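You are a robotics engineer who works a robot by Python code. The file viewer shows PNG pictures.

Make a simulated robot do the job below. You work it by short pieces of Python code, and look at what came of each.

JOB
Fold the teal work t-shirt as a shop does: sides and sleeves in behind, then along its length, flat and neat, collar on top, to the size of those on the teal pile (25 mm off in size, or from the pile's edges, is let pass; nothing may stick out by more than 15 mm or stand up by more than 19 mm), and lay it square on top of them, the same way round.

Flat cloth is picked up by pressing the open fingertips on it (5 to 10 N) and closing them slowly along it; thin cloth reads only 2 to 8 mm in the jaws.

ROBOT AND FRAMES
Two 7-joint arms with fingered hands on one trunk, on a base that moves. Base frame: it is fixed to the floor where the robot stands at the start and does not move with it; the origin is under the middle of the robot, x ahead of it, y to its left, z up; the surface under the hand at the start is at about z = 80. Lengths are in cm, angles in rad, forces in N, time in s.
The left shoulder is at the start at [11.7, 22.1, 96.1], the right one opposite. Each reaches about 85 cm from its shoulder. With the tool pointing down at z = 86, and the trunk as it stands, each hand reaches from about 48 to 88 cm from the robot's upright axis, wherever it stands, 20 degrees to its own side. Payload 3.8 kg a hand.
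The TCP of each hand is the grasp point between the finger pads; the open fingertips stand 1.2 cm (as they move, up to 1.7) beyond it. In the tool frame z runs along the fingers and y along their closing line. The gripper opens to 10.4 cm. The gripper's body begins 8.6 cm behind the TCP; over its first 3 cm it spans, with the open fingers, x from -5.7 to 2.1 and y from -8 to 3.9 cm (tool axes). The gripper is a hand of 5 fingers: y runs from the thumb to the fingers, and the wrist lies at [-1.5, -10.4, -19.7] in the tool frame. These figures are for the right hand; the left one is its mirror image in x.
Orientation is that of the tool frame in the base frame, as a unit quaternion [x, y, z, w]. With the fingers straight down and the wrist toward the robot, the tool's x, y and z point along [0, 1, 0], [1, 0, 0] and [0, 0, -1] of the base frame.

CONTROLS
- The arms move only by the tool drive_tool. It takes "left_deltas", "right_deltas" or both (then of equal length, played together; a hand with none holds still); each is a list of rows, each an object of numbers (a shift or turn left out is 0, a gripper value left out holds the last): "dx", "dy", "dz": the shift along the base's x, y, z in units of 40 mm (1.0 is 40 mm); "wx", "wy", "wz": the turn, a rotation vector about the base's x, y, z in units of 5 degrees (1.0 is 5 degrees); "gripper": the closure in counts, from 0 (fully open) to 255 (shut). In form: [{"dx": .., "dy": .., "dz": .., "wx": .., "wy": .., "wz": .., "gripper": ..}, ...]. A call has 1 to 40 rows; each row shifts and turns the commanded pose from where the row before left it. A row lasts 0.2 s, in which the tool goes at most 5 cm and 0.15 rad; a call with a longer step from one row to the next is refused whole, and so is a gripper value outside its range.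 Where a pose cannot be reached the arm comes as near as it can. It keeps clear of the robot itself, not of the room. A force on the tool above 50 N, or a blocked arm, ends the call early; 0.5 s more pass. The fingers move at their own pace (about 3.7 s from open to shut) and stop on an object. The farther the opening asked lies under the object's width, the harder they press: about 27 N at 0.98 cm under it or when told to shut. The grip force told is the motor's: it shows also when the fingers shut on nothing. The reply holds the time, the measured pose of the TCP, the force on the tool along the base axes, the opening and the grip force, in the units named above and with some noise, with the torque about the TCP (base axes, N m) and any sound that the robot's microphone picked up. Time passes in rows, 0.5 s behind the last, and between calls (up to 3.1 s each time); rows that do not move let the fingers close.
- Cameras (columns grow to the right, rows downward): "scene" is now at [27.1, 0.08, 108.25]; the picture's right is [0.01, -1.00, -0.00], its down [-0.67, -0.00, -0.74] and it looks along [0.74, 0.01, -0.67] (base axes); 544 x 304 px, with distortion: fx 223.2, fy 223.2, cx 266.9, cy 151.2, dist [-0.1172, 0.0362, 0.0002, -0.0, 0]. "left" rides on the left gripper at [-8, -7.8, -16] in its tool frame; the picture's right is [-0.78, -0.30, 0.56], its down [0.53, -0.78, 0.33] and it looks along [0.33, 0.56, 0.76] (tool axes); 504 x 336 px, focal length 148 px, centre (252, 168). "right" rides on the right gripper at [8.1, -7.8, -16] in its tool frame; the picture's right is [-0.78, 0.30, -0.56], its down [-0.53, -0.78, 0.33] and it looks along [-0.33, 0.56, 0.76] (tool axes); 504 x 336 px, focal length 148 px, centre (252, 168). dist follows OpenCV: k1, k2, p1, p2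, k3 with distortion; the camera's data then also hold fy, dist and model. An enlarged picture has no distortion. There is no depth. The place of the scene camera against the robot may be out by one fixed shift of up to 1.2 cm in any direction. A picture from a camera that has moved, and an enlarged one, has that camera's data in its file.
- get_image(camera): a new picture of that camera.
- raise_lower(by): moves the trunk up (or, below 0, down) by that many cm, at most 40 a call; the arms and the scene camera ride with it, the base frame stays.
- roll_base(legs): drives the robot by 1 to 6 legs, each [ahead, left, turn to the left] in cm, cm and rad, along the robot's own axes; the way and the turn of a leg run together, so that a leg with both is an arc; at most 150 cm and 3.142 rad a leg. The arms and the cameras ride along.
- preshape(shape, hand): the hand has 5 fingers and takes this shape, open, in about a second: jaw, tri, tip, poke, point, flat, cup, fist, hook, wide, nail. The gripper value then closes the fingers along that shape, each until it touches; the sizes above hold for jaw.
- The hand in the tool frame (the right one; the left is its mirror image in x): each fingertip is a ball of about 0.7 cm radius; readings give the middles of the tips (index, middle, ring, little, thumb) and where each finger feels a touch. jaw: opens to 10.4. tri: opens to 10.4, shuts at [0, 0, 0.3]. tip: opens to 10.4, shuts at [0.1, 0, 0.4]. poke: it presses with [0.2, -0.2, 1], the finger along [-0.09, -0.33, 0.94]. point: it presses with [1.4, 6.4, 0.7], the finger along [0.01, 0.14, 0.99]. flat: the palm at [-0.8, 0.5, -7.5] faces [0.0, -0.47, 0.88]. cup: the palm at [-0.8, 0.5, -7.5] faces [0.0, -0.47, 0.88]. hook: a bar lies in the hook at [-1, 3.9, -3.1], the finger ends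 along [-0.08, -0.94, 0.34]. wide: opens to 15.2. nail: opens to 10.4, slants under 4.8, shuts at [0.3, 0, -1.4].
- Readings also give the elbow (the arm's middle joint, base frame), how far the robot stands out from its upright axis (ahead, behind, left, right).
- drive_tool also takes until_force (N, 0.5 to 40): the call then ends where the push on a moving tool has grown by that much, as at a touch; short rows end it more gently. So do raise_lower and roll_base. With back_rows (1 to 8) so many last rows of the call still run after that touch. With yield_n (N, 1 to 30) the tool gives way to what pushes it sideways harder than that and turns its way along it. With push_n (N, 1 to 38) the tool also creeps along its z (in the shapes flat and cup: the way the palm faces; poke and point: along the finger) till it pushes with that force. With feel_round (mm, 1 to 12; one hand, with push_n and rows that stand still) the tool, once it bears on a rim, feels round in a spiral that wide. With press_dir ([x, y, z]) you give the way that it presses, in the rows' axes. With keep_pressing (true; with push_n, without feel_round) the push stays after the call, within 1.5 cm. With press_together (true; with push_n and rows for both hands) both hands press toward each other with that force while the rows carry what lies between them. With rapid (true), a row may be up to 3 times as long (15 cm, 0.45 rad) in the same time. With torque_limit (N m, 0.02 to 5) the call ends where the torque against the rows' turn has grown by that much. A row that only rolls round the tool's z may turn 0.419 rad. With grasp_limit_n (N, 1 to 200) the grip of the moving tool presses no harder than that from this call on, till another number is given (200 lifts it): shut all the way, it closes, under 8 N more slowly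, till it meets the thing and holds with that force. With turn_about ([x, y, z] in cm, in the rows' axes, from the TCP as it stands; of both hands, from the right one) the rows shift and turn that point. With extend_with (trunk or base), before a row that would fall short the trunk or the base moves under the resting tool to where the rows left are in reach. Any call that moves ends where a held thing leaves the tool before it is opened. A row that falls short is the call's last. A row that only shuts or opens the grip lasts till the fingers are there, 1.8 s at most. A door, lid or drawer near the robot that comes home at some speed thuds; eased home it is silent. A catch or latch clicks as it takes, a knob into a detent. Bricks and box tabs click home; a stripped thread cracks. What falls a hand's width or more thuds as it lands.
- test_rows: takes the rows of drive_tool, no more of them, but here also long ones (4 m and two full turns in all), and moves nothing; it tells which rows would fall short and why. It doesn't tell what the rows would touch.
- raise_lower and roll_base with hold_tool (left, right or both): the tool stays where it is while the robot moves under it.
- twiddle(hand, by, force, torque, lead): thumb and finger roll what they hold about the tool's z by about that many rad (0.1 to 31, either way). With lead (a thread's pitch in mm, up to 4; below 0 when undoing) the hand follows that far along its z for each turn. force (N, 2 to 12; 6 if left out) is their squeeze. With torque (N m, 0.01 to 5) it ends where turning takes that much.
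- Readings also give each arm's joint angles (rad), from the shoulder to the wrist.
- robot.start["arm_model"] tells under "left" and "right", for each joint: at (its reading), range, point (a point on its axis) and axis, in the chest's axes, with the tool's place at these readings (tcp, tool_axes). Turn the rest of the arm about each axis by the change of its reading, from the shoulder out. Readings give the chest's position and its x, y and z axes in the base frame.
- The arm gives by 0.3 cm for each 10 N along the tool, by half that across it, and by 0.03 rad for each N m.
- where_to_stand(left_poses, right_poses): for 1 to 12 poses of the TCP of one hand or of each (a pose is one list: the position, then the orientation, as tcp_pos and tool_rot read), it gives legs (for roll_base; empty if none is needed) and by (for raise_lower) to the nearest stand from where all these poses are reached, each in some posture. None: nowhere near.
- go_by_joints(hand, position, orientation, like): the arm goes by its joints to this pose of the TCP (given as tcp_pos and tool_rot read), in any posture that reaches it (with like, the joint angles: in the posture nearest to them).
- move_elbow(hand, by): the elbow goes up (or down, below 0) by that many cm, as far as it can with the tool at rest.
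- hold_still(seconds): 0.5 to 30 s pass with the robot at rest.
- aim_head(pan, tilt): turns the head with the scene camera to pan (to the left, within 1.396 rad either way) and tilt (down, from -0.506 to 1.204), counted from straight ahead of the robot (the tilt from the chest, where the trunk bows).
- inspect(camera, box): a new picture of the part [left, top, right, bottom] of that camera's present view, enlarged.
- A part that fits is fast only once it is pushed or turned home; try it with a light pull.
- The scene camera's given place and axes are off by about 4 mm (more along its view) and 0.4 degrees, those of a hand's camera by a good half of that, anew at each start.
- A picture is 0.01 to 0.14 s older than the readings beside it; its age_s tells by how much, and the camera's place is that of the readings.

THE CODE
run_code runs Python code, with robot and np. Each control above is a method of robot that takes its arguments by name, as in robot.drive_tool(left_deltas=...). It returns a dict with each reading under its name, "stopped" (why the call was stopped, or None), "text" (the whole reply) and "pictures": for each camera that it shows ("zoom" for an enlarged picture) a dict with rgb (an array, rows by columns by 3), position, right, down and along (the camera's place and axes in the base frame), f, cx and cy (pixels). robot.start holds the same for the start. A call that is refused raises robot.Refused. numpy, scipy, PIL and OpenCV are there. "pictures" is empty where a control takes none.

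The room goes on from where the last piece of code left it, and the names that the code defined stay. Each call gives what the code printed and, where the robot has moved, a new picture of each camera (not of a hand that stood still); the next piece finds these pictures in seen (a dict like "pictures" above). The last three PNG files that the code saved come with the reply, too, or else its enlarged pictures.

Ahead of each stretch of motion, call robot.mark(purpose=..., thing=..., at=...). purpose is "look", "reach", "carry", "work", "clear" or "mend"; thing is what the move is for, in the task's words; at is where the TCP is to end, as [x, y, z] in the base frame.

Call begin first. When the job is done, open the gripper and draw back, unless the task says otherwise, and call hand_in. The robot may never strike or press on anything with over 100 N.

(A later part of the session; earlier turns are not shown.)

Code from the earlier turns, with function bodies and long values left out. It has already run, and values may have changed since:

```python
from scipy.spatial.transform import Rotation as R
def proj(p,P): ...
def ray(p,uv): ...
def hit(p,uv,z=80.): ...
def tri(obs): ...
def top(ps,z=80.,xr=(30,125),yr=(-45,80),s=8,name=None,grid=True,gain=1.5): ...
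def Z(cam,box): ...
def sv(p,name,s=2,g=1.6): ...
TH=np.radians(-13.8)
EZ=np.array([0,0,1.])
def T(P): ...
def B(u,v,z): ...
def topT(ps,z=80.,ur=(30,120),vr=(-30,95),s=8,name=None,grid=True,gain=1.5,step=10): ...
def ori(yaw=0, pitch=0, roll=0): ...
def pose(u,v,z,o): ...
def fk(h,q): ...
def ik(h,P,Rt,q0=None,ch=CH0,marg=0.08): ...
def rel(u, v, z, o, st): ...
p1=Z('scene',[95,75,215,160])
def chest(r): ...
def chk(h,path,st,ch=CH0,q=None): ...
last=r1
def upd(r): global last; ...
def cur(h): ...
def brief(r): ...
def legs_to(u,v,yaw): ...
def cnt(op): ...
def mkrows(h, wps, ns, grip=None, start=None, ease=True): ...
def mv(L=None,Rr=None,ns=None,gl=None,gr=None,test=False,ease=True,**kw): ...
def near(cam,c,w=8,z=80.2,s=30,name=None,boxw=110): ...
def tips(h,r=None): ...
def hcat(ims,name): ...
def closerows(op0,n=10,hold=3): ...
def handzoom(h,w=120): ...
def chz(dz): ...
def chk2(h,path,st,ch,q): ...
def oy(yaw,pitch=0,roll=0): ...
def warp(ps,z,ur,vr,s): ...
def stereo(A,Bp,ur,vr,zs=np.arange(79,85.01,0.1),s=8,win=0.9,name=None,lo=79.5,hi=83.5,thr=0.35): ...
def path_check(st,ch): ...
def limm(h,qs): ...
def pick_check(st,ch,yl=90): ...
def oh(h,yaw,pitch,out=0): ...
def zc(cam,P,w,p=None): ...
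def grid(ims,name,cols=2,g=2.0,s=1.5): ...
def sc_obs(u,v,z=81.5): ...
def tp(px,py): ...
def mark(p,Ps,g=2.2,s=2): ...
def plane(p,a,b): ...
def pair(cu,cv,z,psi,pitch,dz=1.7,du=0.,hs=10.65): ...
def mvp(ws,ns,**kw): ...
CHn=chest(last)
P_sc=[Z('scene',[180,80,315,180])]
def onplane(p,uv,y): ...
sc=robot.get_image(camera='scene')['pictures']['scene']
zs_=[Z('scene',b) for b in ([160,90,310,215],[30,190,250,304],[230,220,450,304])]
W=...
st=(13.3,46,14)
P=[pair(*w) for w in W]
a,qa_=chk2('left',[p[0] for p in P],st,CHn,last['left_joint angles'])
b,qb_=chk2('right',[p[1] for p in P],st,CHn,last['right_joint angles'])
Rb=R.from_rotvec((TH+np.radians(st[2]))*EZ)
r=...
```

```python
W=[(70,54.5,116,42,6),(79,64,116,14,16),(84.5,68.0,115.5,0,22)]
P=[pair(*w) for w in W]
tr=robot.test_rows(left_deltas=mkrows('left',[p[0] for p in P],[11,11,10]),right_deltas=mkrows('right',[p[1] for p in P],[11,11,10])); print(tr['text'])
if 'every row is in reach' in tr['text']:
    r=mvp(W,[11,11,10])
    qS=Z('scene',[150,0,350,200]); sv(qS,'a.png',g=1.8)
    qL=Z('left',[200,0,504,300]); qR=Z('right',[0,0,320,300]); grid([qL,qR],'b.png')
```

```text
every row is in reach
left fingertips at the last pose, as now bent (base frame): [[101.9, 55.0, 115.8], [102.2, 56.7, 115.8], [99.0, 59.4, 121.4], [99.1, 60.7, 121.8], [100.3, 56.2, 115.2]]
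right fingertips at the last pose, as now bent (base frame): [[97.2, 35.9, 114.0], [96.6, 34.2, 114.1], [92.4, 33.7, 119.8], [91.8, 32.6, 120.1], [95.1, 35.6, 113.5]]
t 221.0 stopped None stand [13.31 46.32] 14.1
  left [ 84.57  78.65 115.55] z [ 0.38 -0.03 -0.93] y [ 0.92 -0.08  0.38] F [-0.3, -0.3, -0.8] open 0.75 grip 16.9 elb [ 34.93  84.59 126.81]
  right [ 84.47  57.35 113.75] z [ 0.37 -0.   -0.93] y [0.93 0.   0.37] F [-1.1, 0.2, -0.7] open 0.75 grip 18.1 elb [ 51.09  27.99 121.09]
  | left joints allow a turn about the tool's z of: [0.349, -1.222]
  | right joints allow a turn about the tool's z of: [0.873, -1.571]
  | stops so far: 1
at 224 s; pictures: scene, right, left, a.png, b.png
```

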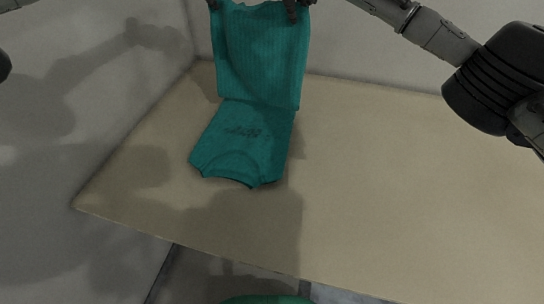

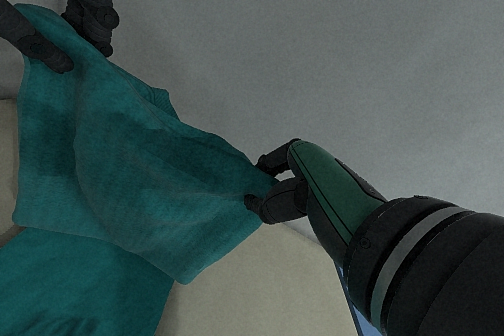

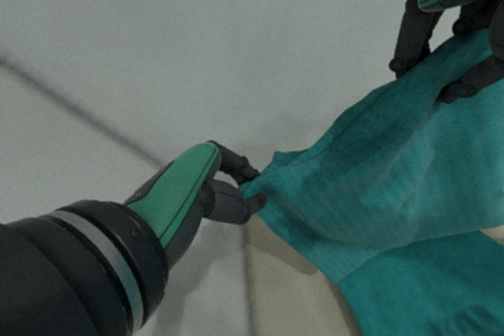

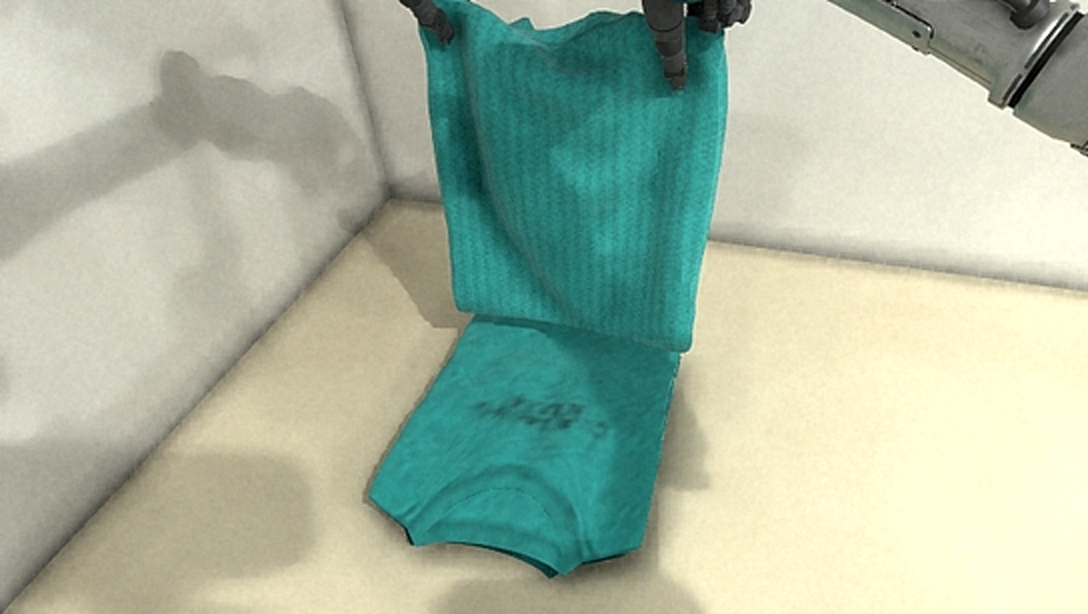

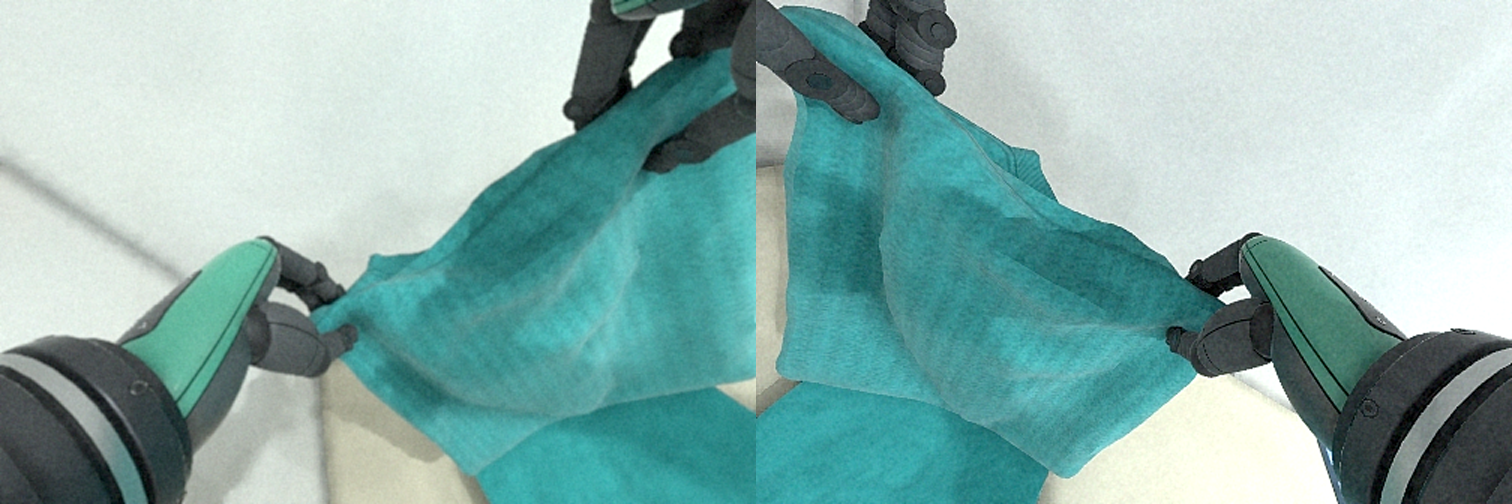

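```python
for nm,obs in {'botL':[(qS,np.array([457,308])/2),(qL,np.array([470,475])/1.5),(qR,np.array([21,372])/1.5)],
 'botL2':[(qS,np.array([457,308])/2),(qR,np.array([21,372])/1.5)],
 'botR':[(qS,np.array([688,350])/2),(qR,np.array([306,478])/1.5)],
 'botMid':[(qS,np.array([565,325])/2),(qL,np.array([580,414])/1.5),(qR,np.array([200,410])/1.5)],
 'collarL':[(qS,np.array([526,18])/2),(qL,np.array([373,255])/1.5),(qR,np.array([279,152])/1.5)]}.items():
    X,e=tri(obs); print(nm,T(X),e)
print(tips('left'),tips('right'))
grid([Z('scene',[195,0,330,60]),handzoom('left',160),handzoom('right',160),Z('right',[0,0,200,140])],'a.png')
```

```text
botL [81.13 80.6  88.24] [array([-1.8, -0.4]), array([-1.3, -3.6]), array([-0.9,  4.4])]
botL2 [81.78 80.86 87.71] [array([-1.4, -0.3]), array([3.9, 0.7])]
botR [80.47 53.35 87.85] [array([-1.3,  0.5]), array([ 1.8, -0.4])]
botMid [82.56 67.29 87.48] [array([ 1.3, -1.2]), array([-7. , -1.5]), array([-1.4,  6.2])]
collarL [ 93.32  73.59 113.89] [array([-0.5, -0.1]), array([-0.9, -2.4]), array([-2. ,  2.4])]
[[ 85.87  77.67 115.66]
 [ 85.56  79.35 115.69]
 [ 81.94  81.27 121.49]
 [ 81.69  82.57 121.82]
 [ 84.    78.23 115.1 ]] [[ 85.7   58.27 113.75]
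 [ 85.63  56.43 113.83]
 [ 81.59  54.92 119.77]
 [ 81.34  53.59 120.03]
 [ 83.85  57.33 113.27]]
at 224 s; pictures: a.png
```

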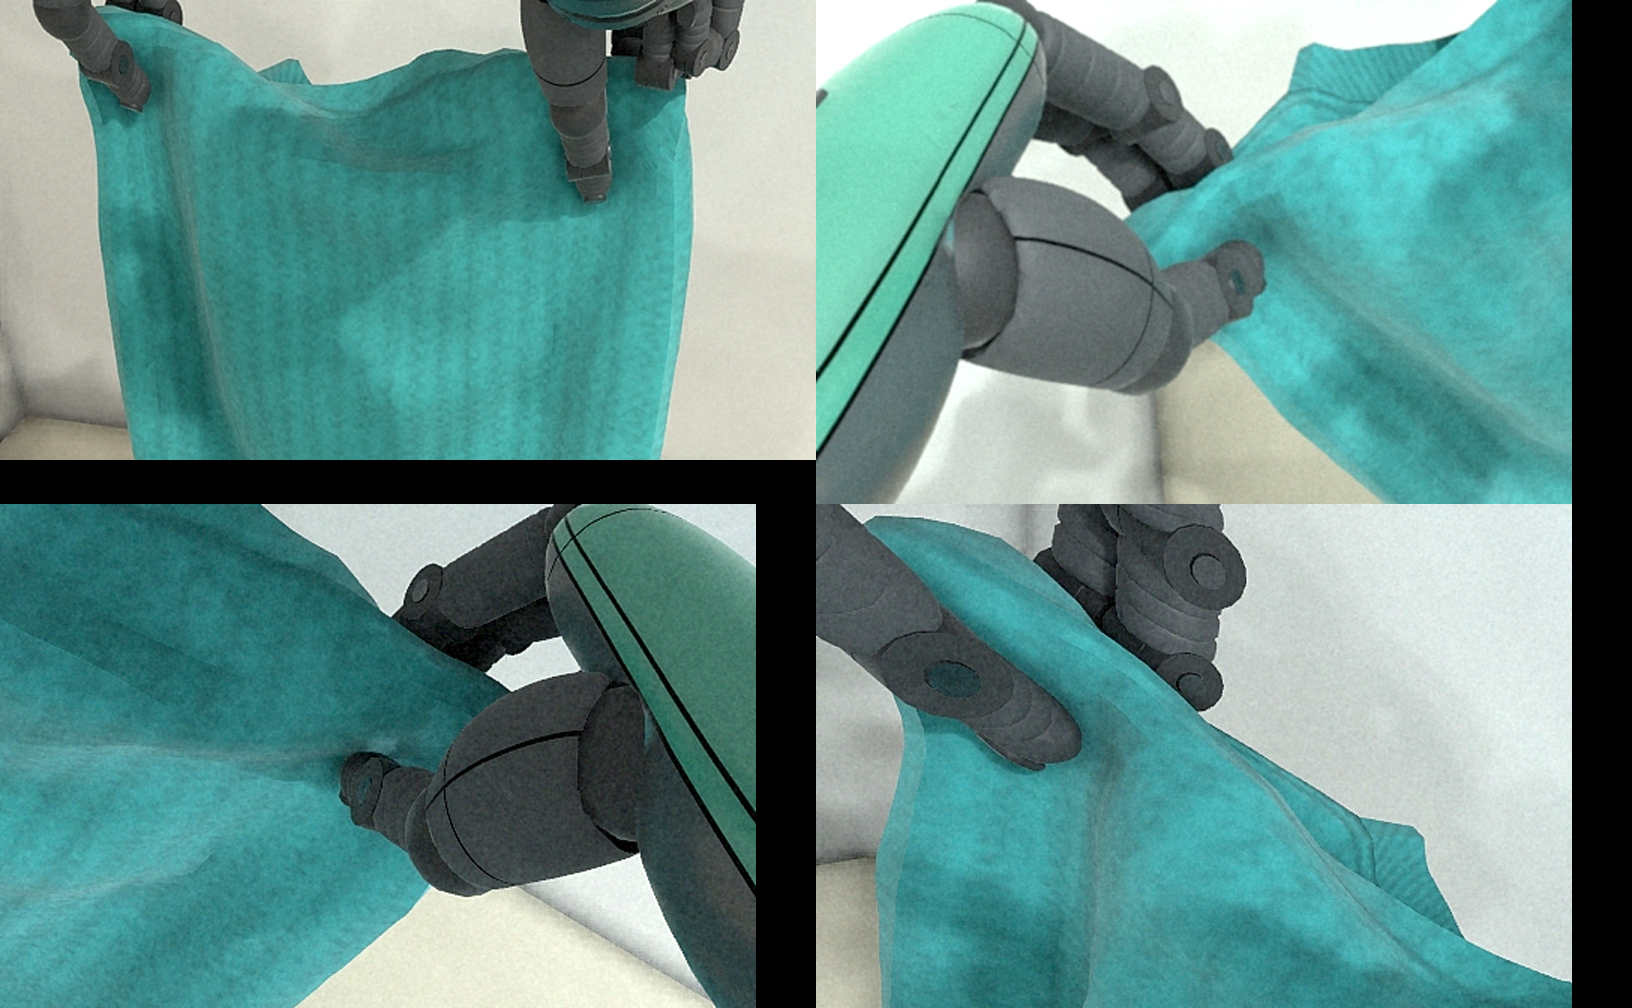

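```python
hs=10.85
W1=[(89.3,68.6,113.5,0,28,1.7,0.,hs),(90.2,68.7,109.8,0,32,1.7,0.,hs)]
W2=[(85,68.6,107.5,0,34,1.6,0.3,hs),(77,68.5,102.5,0,38,1.3,0.8,hs),(69.5,68.4,95.5,0,44,0.8,1.4,hs),(64.5,68.3,89,0,48,0.3,1.7,hs)]
P=[pair(*w) for w in W1+W2]; ns=[7,6,5,6,6,6]
tr=robot.test_rows(left_deltas=mkrows('left',[p[0] for p in P],ns),right_deltas=mkrows('right',[p[1] for p in P],ns)); print(tr['text'])
if 'every row is in reach' in tr['text']:
    r=mvp(W1+W2[:1],[7,6,6])
    qS=Z('scene',[150,0,350,200]); sv(qS,'a.png',g=1.8)
    qL=Z('left',[200,0,504,336]); qR=Z('right',[0,0,320,336]); grid([qL,qR],'b.png')
```

```text
every row is in reach
left fingertips at the last pose, as now bent (base frame): [[82.3, 60.2, 89.7], [82.5, 62.0, 89.6], [77.5, 65.5, 93.1], [77.4, 66.8, 93.3], [81.0, 61.1, 88.4]]
right fingertips at the last pose, as now bent (base frame): [[79.2, 40.6, 89.3], [78.8, 38.8, 89.3], [72.4, 38.7, 92.9], [71.7, 37.7, 93.0], [77.7, 39.9, 88.1]]
t 228.7 stopped None stand [13.31 46.32] 14.1
  left [ 85.    79.41 107.49] z [ 0.56 -0.05 -0.83] y [ 0.82 -0.07  0.56] F [0.0, -0.3, -0.5] open 0.75 grip 16.8 elb [ 33.29  87.48 123.29]
  right [ 85.31  57.67 105.89] z [ 0.55 -0.   -0.83] y [ 0.83 -0.    0.55] F [-1.4, 0.4, -0.4] open 0.75 grip 17.2 elb [ 50.87  26.82 116.6 ]
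  | left joints allow a turn about the tool's z of: [0.0, -1.745]
  | right joints allow a turn about the tool's z of: [1.047, -1.047]
  | stops so far: 1
at 229 s; pictures: scene, right, left, a.png, b.png
```

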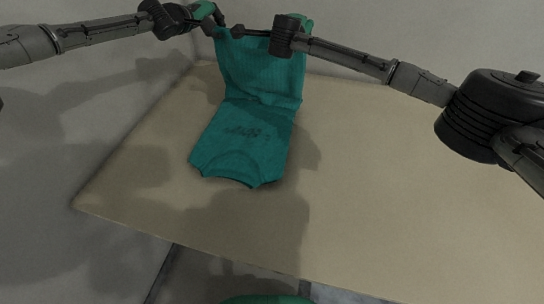

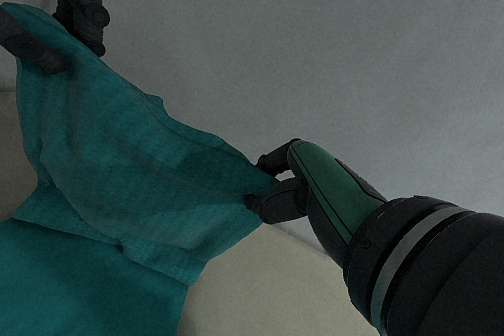

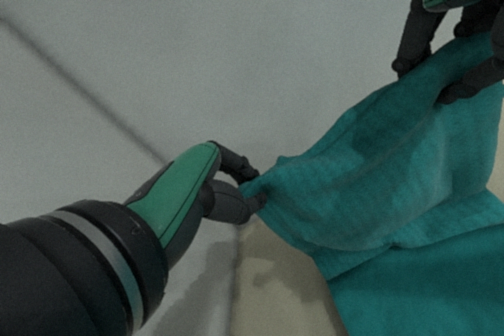

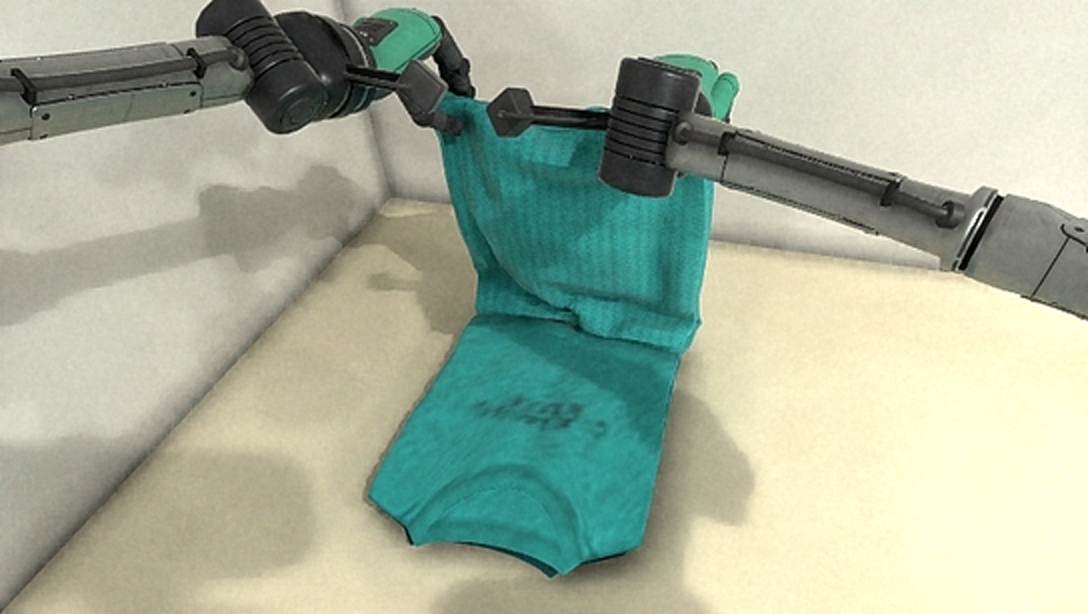

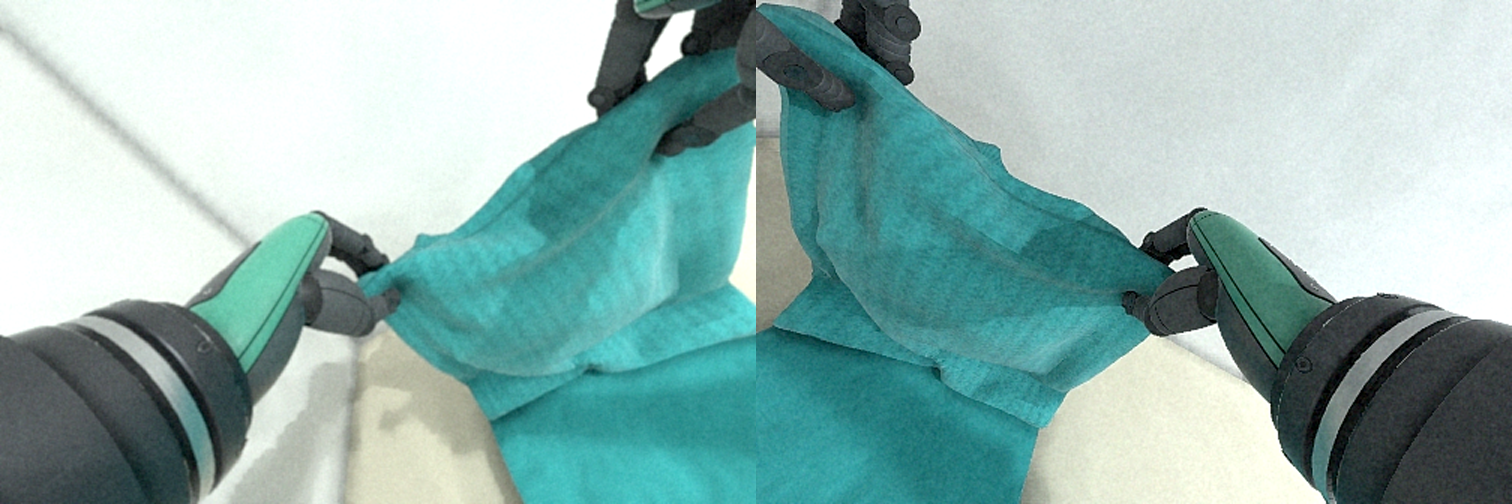

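```python
robot.mark(purpose='mend',thing='folded t-shirt (fold end curled under; hang it behind the far edge)',at=list(B(95,79.5,109)))
r=upd(robot.raise_lower(by=-12,hold_tool='both')); brief(r); CHn=chest(r); print(CHn[0])
W1=[(89.5,68.6,112.5,0,36,1.7,0.,hs),(95,68.7,112.8,0,38,1.7,0.,hs),(95.2,68.7,109,0,38,1.7,0.,hs)]
W2=[(86,68.6,108.6,0,38,1.6,0.3,hs),(77,68.5,104.5,0,40,1.3,0.8,hs),(69.5,68.4,97.5,0,44,0.8,1.4,hs),(64.5,68.3,89.5,0,48,0.3,1.7,hs),(62,68.2,85.6,0,50,0,1.8,hs),(53,68.2,86,0,45,0,1.8,hs)]
P=[pair(*w) for w in W1+W2]; ns=[4,4,3,4,4,4,4,3,4]
tr=robot.test_rows(left_deltas=mkrows('left',[p[0] for p in P],ns),right_deltas=mkrows('right',[p[1] for p in P],ns)); print(tr['text'])
```

```text
t 231.4 stopped None stand [13.31 46.32] 14.1
  left [ 84.92  79.38 107.66] z [ 0.56 -0.05 -0.83] y [ 0.82 -0.07  0.56] F [0.0, -0.2, -0.7] open 0.75 grip 17.1 elb [ 33.53  90.73 116.1 ]
  right [ 85.28  57.68 106.05] z [ 0.56  0.   -0.83] y [ 0.83 -0.01  0.56] F [-1.4, 0.4, -0.5] open 0.75 grip 17.7 elb [ 55.07  26.1  108.5 ]
  | stops so far: 1
[ 3.33945988e+00 -1.00038440e-01  1.09010000e+02]
left hand would fall short: row 8 (row 8: the arm is stretched; short by 0.8 cm and 0.017 rad; another posture of the arm reaches the last pose; with extend_with the robot looks for a place from which the rows are in reach)
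left fingertips at the last pose, as now bent (base frame): [[71.3, 62.9, 86.5], [71.4, 64.6, 86.3], [66.6, 68.1, 90.2], [66.5, 69.3, 90.4], [69.9, 63.8, 85.2]]
right fingertips at the last pose, as now bent (base frame): [[68.2, 43.2, 86.4], [67.7, 41.5, 86.4], [61.5, 41.3, 90.3], [60.8, 40.3, 90.4], [66.5, 42.6, 85.3]]
at 232 s; pictures: scene
```

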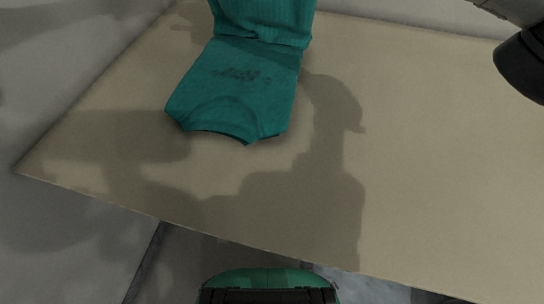

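```python
W1=[(89.5,68.6,112.3,0,40,1.7,0.,hs),(94.7,68.7,112,0,46,1.7,0.,hs),(95.2,68.7,108.9,0,45,1.7,0.,hs)]
P=[pair(*w) for w in W1]; ns=[7,7,6]
tr=robot.test_rows(left_deltas=mkrows('left',[p[0] for p in P],ns),right_deltas=mkrows('right',[p[1] for p in P],ns)); print(tr['text'][:300])
if 'every row is in reach' in tr['text']:
    r=mvp(W1,ns)
    qS=Z('scene',[180,0,340,100]); sv(qS,'a.png',g=1.8)
    qL=Z('left',[200,0,504,336]); qR=Z('right',[0,0,320,336]); grid([qL,qR],'b.png')
```

```text
every row is in reach
left fingertips at the last pose, as now bent (base frame): [[112.4, 53.3, 109.4], [112.5, 55.1, 109.2], [107.7, 58.5, 113.1], [107.6, 59.8, 113.3], [111.0, 54.2, 108.1]]
right fingertips at the last pose, as now bent (base frame): [[107.6, 34.1, 107.6], [107.1, 32.4, 107.6], [
t 236.9 stopped None stand [13.31 46.32] 14.1
  left [ 95.29  79.59 108.75] z [ 0.7  -0.06 -0.71] y [ 0.71 -0.06  0.7 ] F [-0.3, -0.1, -0.7] open 0.75 grip 16.9 elb [ 41.54  81.56 111.19]
  right [ 95.26  57.88 106.98] z [ 0.71  0.   -0.7 ] y [0.7  0.   0.71] F [-1.6, 0.7, -0.4] open 0.78 grip 17.5 elb [ 54.95  29.89 108.3 ]
  | left joints allow a turn about the tool's z of: [0.0, 0.0]
  | right joints allow a turn about the tool's z of: [0.698, -1.047]
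  | stops so far: 1
at 237 s; pictures: scene, right, left, a.png, b.png
```

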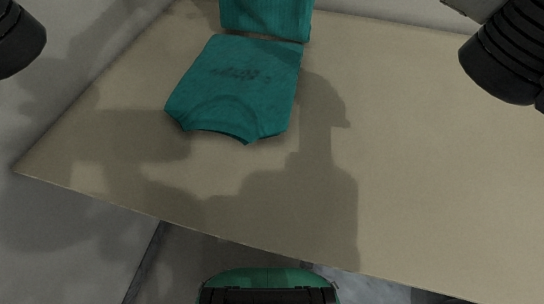

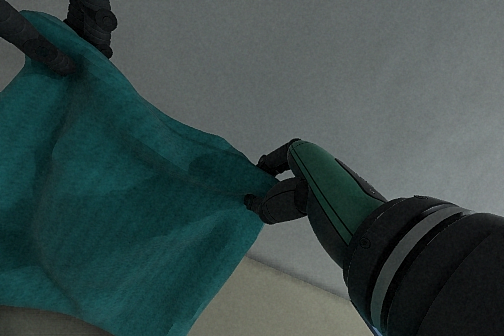

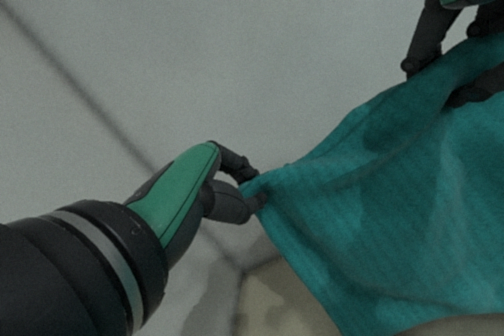

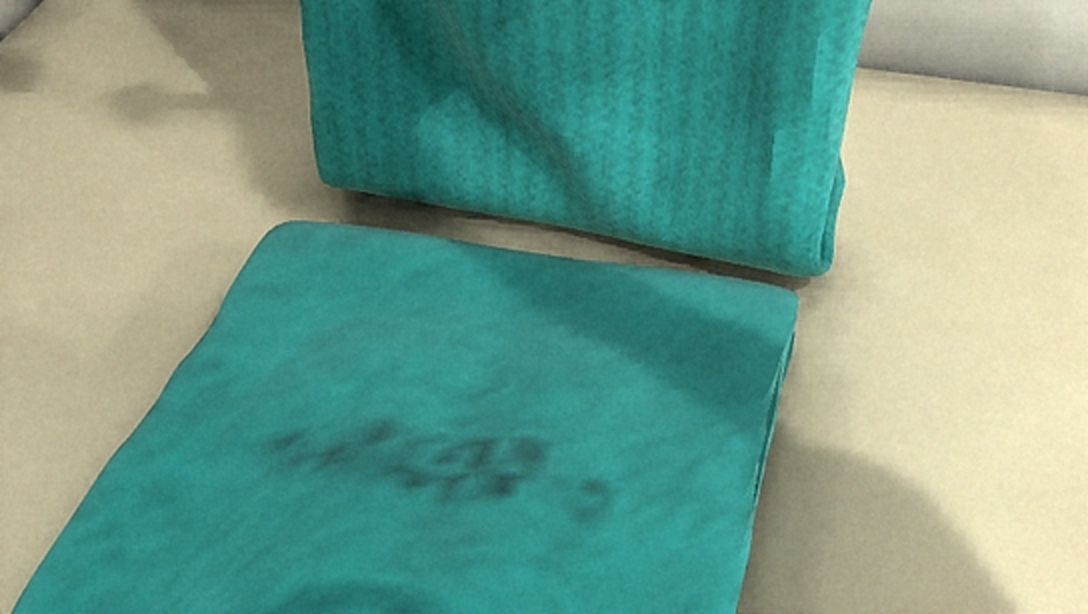

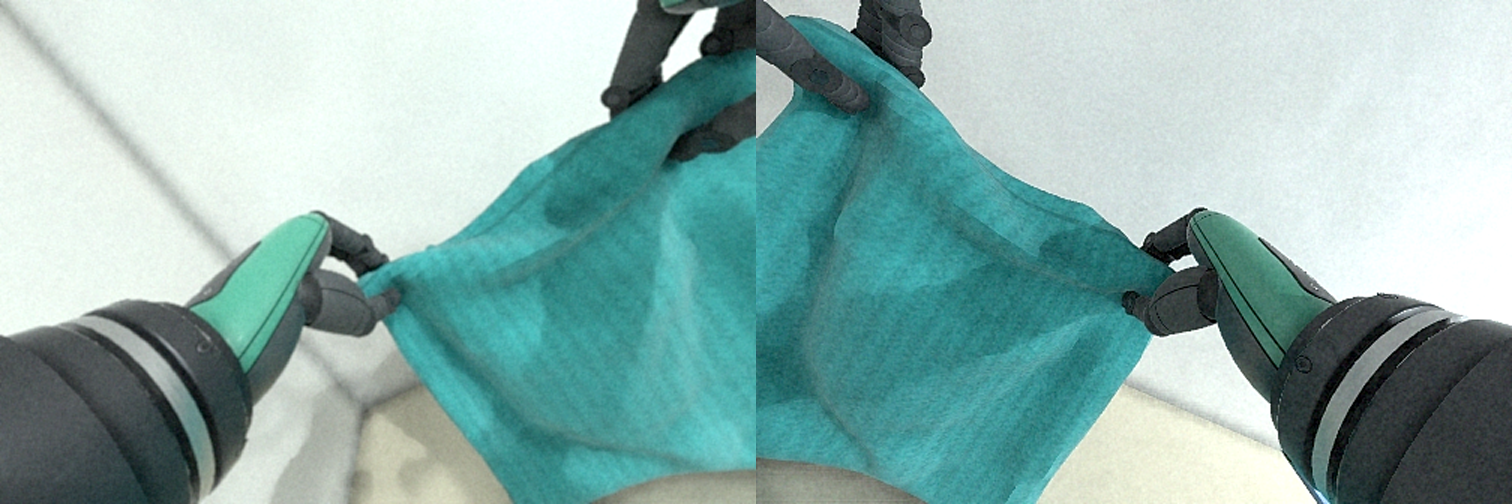

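```python
for px in ((820,275),(325,185),(570,228)):
    print([T(hit(qS,np.array(px)/2,zz)) for zz in (80,81,82,83)])
robot.mark(purpose='carry',thing='folded t-shirt',at=list(B(62,79,85.6)))
W2=[(88,68.6,108.6,0,42,1.6,0.2,hs),(80,68.6,106,0,42,1.4,0.6,hs),(74,68.5,101.5,0,43,1.1,1.0,hs)]
r=mvp(W2,[8,8,7])
qS=Z('scene',[150,0,350,150]); sv(qS,'a.png',g=1.8)
qL=Z('left',[200,0,504,336]); qR=Z('right',[0,0,320,336]); grid([qL,qR],'b.png')
```

```text
[array([94.28, 54.01, 80.  ]), array([92.63, 53.92, 81.  ]), array([90.98, 53.83, 82.  ]), array([89.33, 53.74, 83.  ])]
[array([96.  , 82.28, 80.  ]), array([94.31, 81.46, 81.  ]), array([92.62, 80.64, 82.  ]), array([90.93, 79.82, 83.  ])]
[array([95.26, 67.85, 80.  ]), array([93.59, 67.41, 81.  ]), array([91.92, 66.96, 82.  ]), array([90.24, 66.51, 83.  ])]
t 242.4 stopped None stand [13.31 46.32] 14.1
  left [ 73.99  79.38 101.5 ] z [ 0.68 -0.06 -0.73] y [ 0.73 -0.06  0.68] F [-0.4, -0.2, 0.1] open 0.75 grip 16.3 elb [ 23.65  97.44 108.89]
  right [ 74.98  57.65 100.47] z [ 0.68  0.   -0.73] y [ 0.73 -0.    0.68] F [-1.0, 0.6, -0.2] open 0.78 grip 17.2 elb [ 54.72  23.32 104.41]
  | left joints allow a turn about the tool's z of: [0.349, -2.618]
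  | right joints allow a turn about the tool's z of: [0.524, -4.363]
  | stops so far: 1
at 243 s; pictures: scene, right, left, a.png, b.png
```

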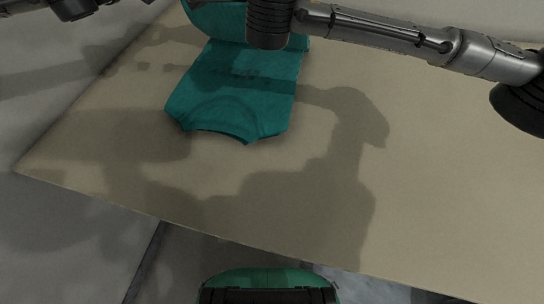

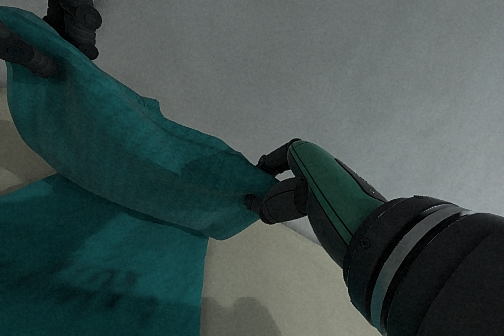

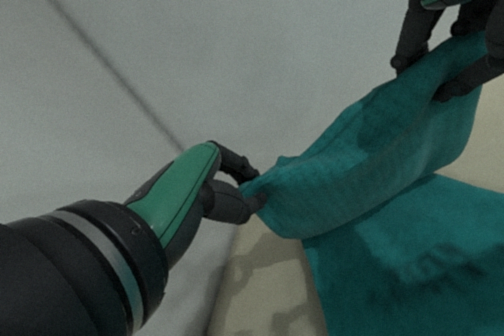

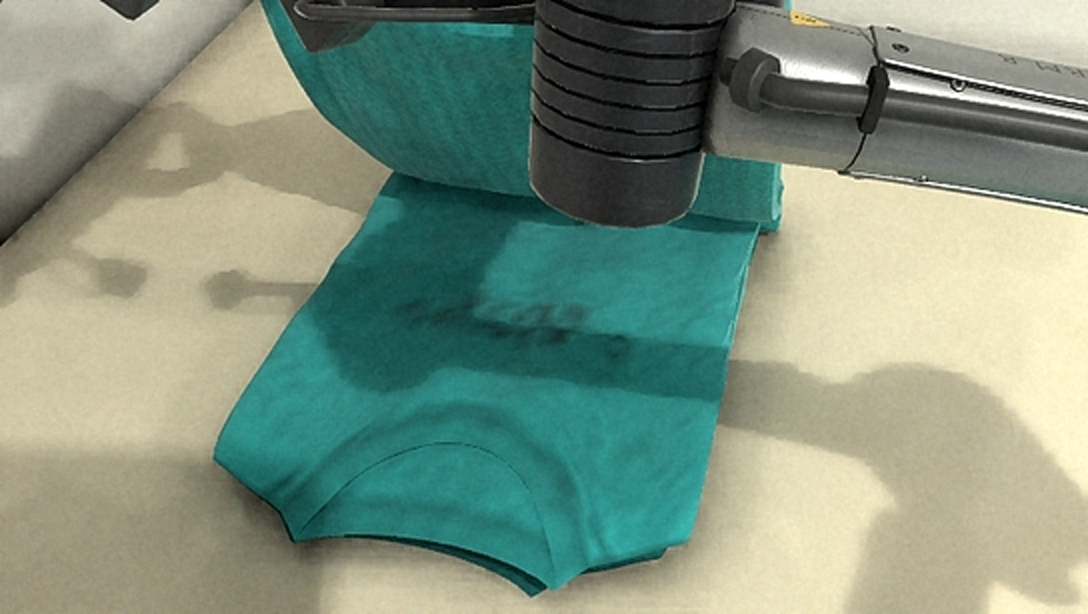

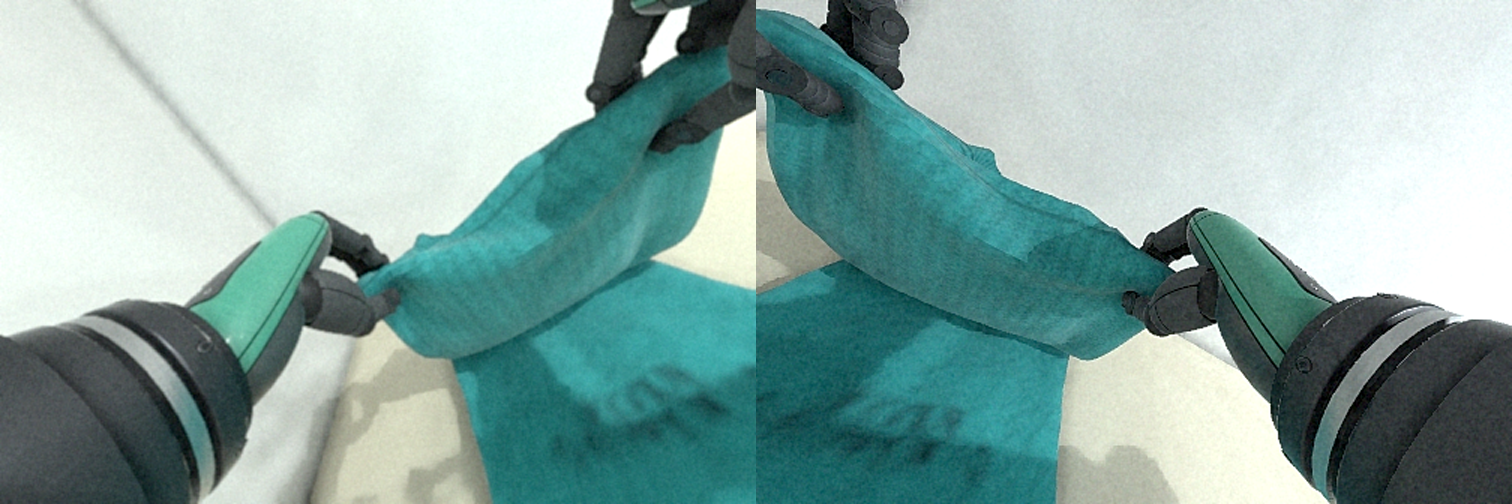

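```python
print(last['stands out'])
W3=[(69,68.5,95.5,0,45,0.8,1.4,hs),(65,68.4,89.5,0,47,0.3,1.7,hs),(63.3,68.3,86.3,0,48,0,1.8,hs)]
r=mvp(W3,[7,7,6]); print(r['stands out'])
qS=Z('scene',[140,10,340,160]); sv(qS,'a.png',g=1.8)
qL=Z('left',[150,60,504,336]); qR=Z('right',[0,60,354,336]); grid([qL,qR],'b.png')
topT([qS],z=84,ur=(45,98),vr=(46,90),s=16,step=2,name='c.png')
```

```text
[70.0, 38.0, 54.0, 38.0]
t 247.5 stopped None stand [13.31 46.32] 14.1
  left [63.27 79.1  86.36] z [ 0.74 -0.06 -0.67] y [ 0.66 -0.06  0.74] F [0.7, -0.1, 0.3] open 0.75 grip 17.2 elb [ 15.56  98.43 103.78]
  right [65.11 57.45 86.29] z [ 0.74 -0.   -0.67] y [ 0.67 -0.    0.74] F [-1.0, 0.3, 0.5] open 0.78 grip 18.0 elb [53.04 25.08 97.49]
  | left joints allow a turn about the tool's z of: [0.349, -2.443]
  | right joints allow a turn about the tool's z of: [1.222, -2.269]
  | stops so far: 1
[59.0, 38.0, 57.0, 36.0]
at 248 s; pictures: scene, right, left, a.png, b.png, c.png
```

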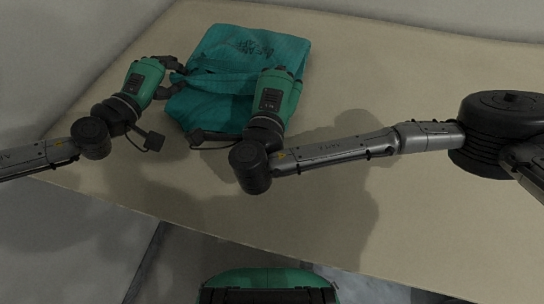

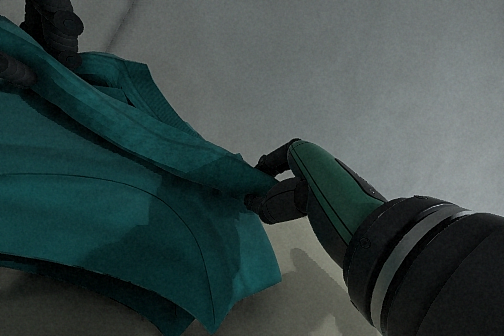

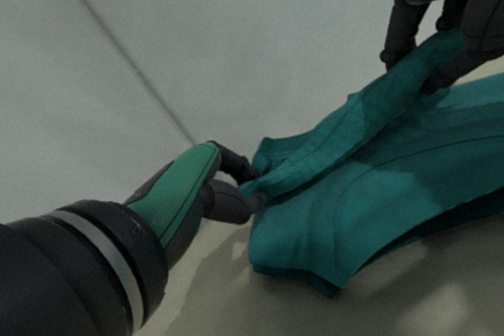

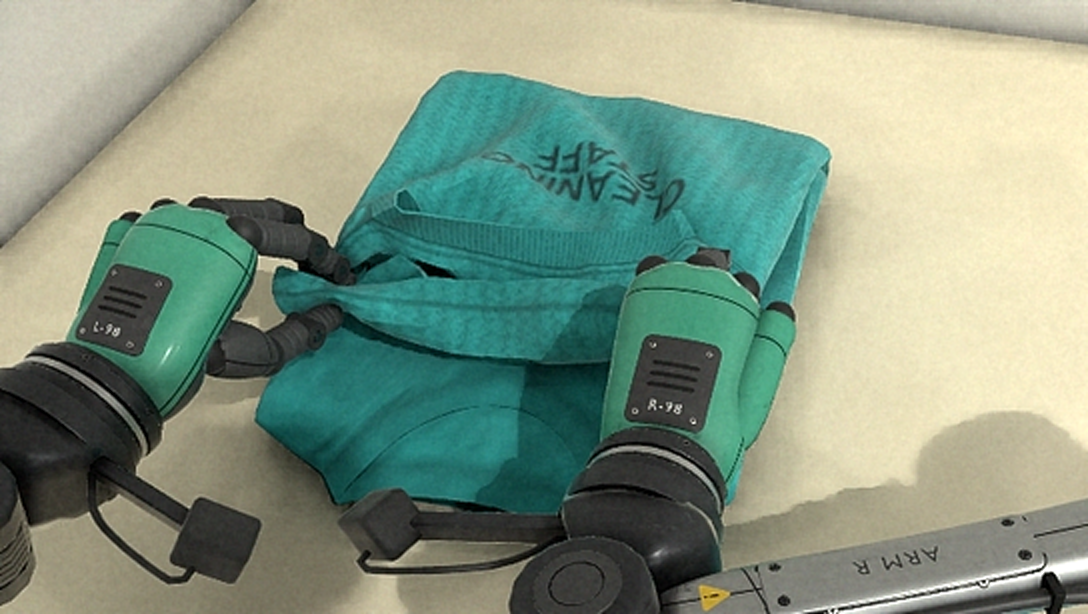

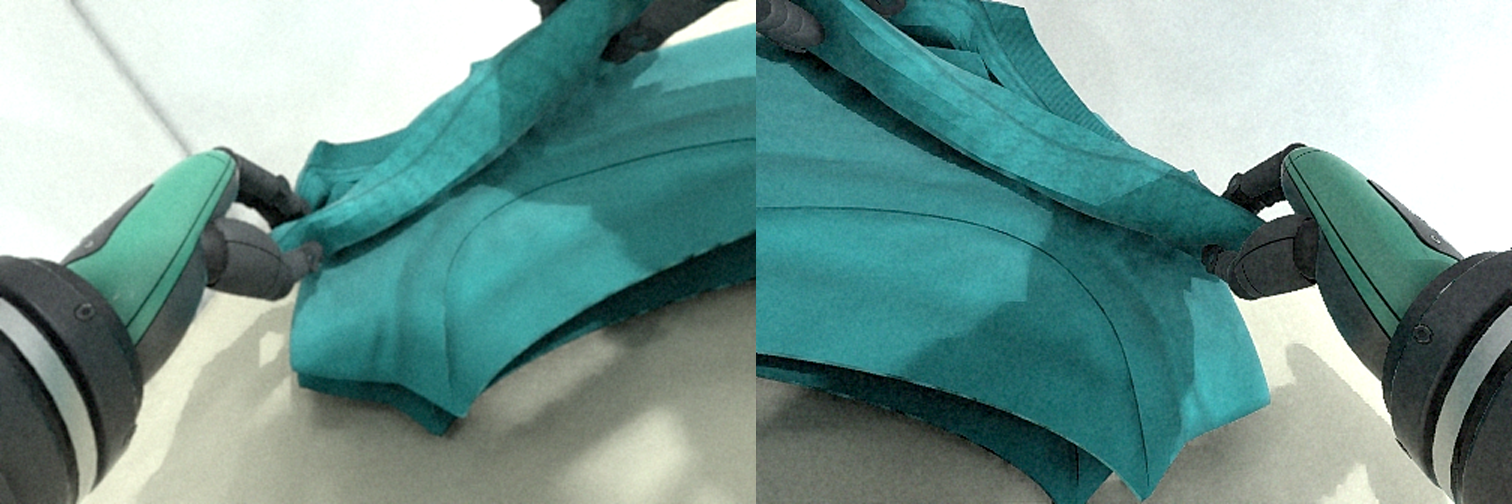

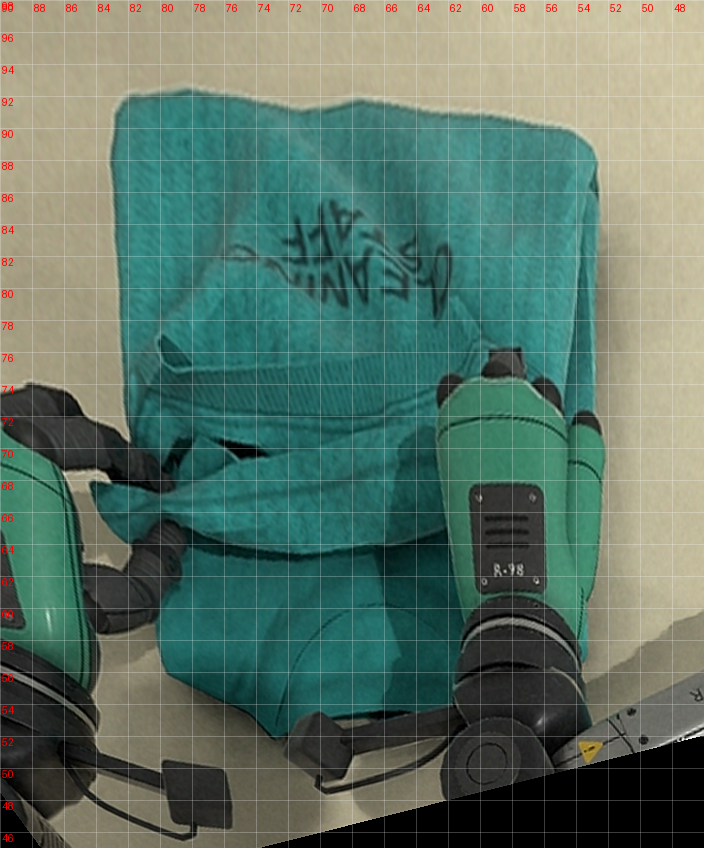

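```python
J_sc=[Z('scene',b) for b in ([170,12,260,62],[235,20,325,70],[155,50,245,100],[225,55,315,105])]
robot.mark(purpose='look',thing='folded t-shirt on the pile',at=list(cur('left')[0]))
r=upd(robot.raise_lower(by=12,hold_tool='both')); brief(r); CHn=chest(r)
K_sc=[Z('scene',b) for b in ([185,75,265,120],[240,80,320,125],[170,110,250,155],[230,115,310,160])]
qS=Z('scene',[150,70,340,200]); sv(qS,'a.png',g=1.8)
Hh,cf,I=stereo(J_sc,K_sc,(56,96),(48,88),zs=np.arange(79,93,0.1),s=16,win=0.8,lo=82,hi=90,thr=0.3)
hcat([I,topT(K_sc,z=84.5,ur=(56,96),vr=(48,88),s=16,step=2)],'b.png')
```

```text
t 251.0 stopped None stand [13.31 46.32] 14.1
  left [63.27 79.1  86.21] z [ 0.74 -0.07 -0.67] y [ 0.67 -0.06  0.74] F [0.4, 0.2, 0.1] open 0.75 grip 16.9 elb [ 18.09  94.93 110.77]
  right [65.05 57.44 86.19] z [ 0.74 -0.   -0.67] y [0.67 0.   0.74] F [-1.0, 0.4, 0.3] open 0.78 grip 17.7 elb [ 47.26  26.75 106.49]
  | stops so far: 1
at 252 s; pictures: scene, a.png, b.png
```

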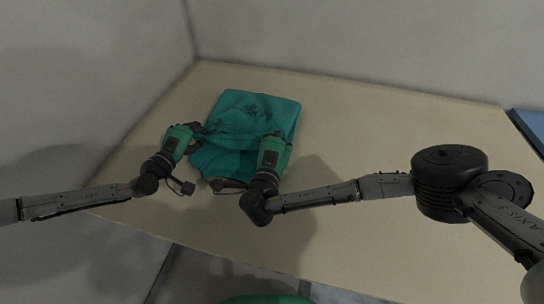

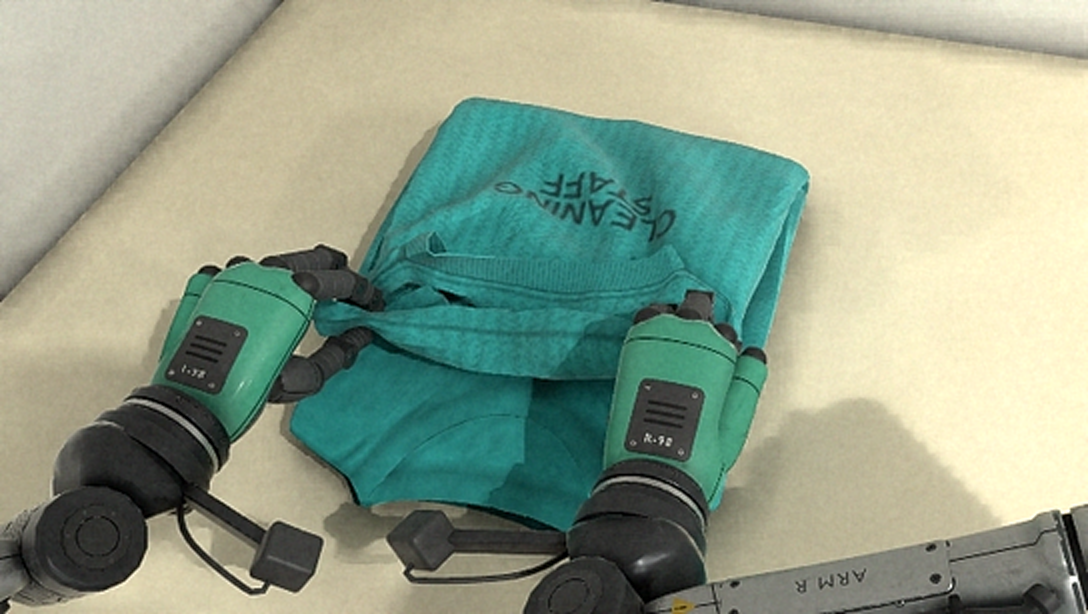

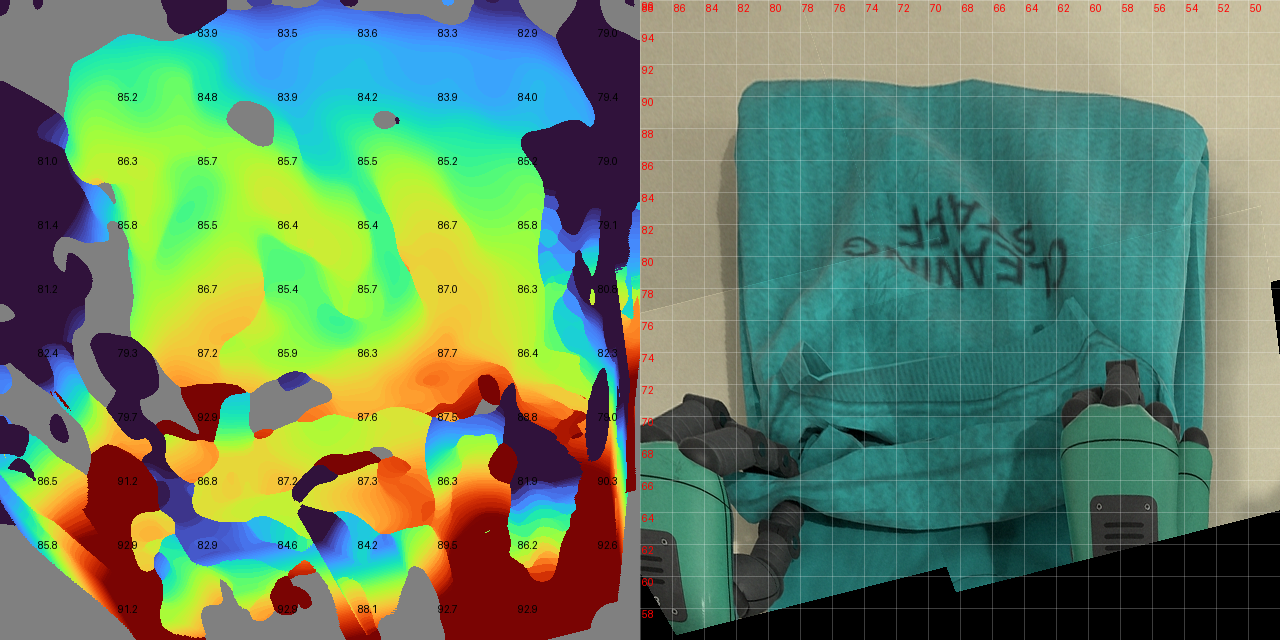

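```python
robot.mark(purpose='carry',thing='folded t-shirt',at=list(B(61.4,79.1,85.8)))
r=mv([(61.4,79.2,85.8,oh('left',-5,47))],[(63.7,57.6,85.8,oh('right',0,47))],[6]); print(tips('left'),tips('right'))
K_sc=[Z('scene',b) for b in ([185,75,265,120],[240,80,320,125],[170,110,250,155],[230,115,310,160],[170,140,250,185])]
hcat([topT(K_sc,z=84.5,ur=(52,96),vr=(48,88),s=16,step=2)],'b.png')
grid([handzoom('left',170),handzoom('right',170),Z('right',[0,0,190,130]),Z('left',[330,0,504,130])],'a.png')
```

```text
t 253.5 stopped None stand [13.31 46.32] 14.1
  left [61.47 79.24 85.84] z [ 0.73 -0.06 -0.68] y [ 0.68 -0.06  0.73] F [0.7, -0.4, 0.3] open 0.75 grip 17.1 elb [ 16.82  95.46 111.19]
  right [63.74 57.64 85.9 ] z [ 0.73 -0.   -0.68] y [ 0.68 -0.    0.73] F [-1.0, 0.4, 0.3] open 0.78 grip 18.2 elb [ 47.05  26.89 105.99]
  | left joints allow a turn about the tool's z of: [1.396, -3.84]
  | right joints allow a turn about the tool's z of: [1.745, -2.094]
  | stops so far: 1
[[62.59 78.26 86.52]
 [62.37 79.94 86.3 ]
 [56.63 82.1  90.02]
 [56.28 83.4  90.17]
 [61.19 78.79 85.3 ]] [[64.8  58.34 86.45]
 [64.76 56.7  86.47]
 [58.57 55.2  90.12]
 [58.23 53.88 90.24]
 [63.31 57.58 85.37]]
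at 261 s; pictures: scene, right, left, b.png, a.png
```

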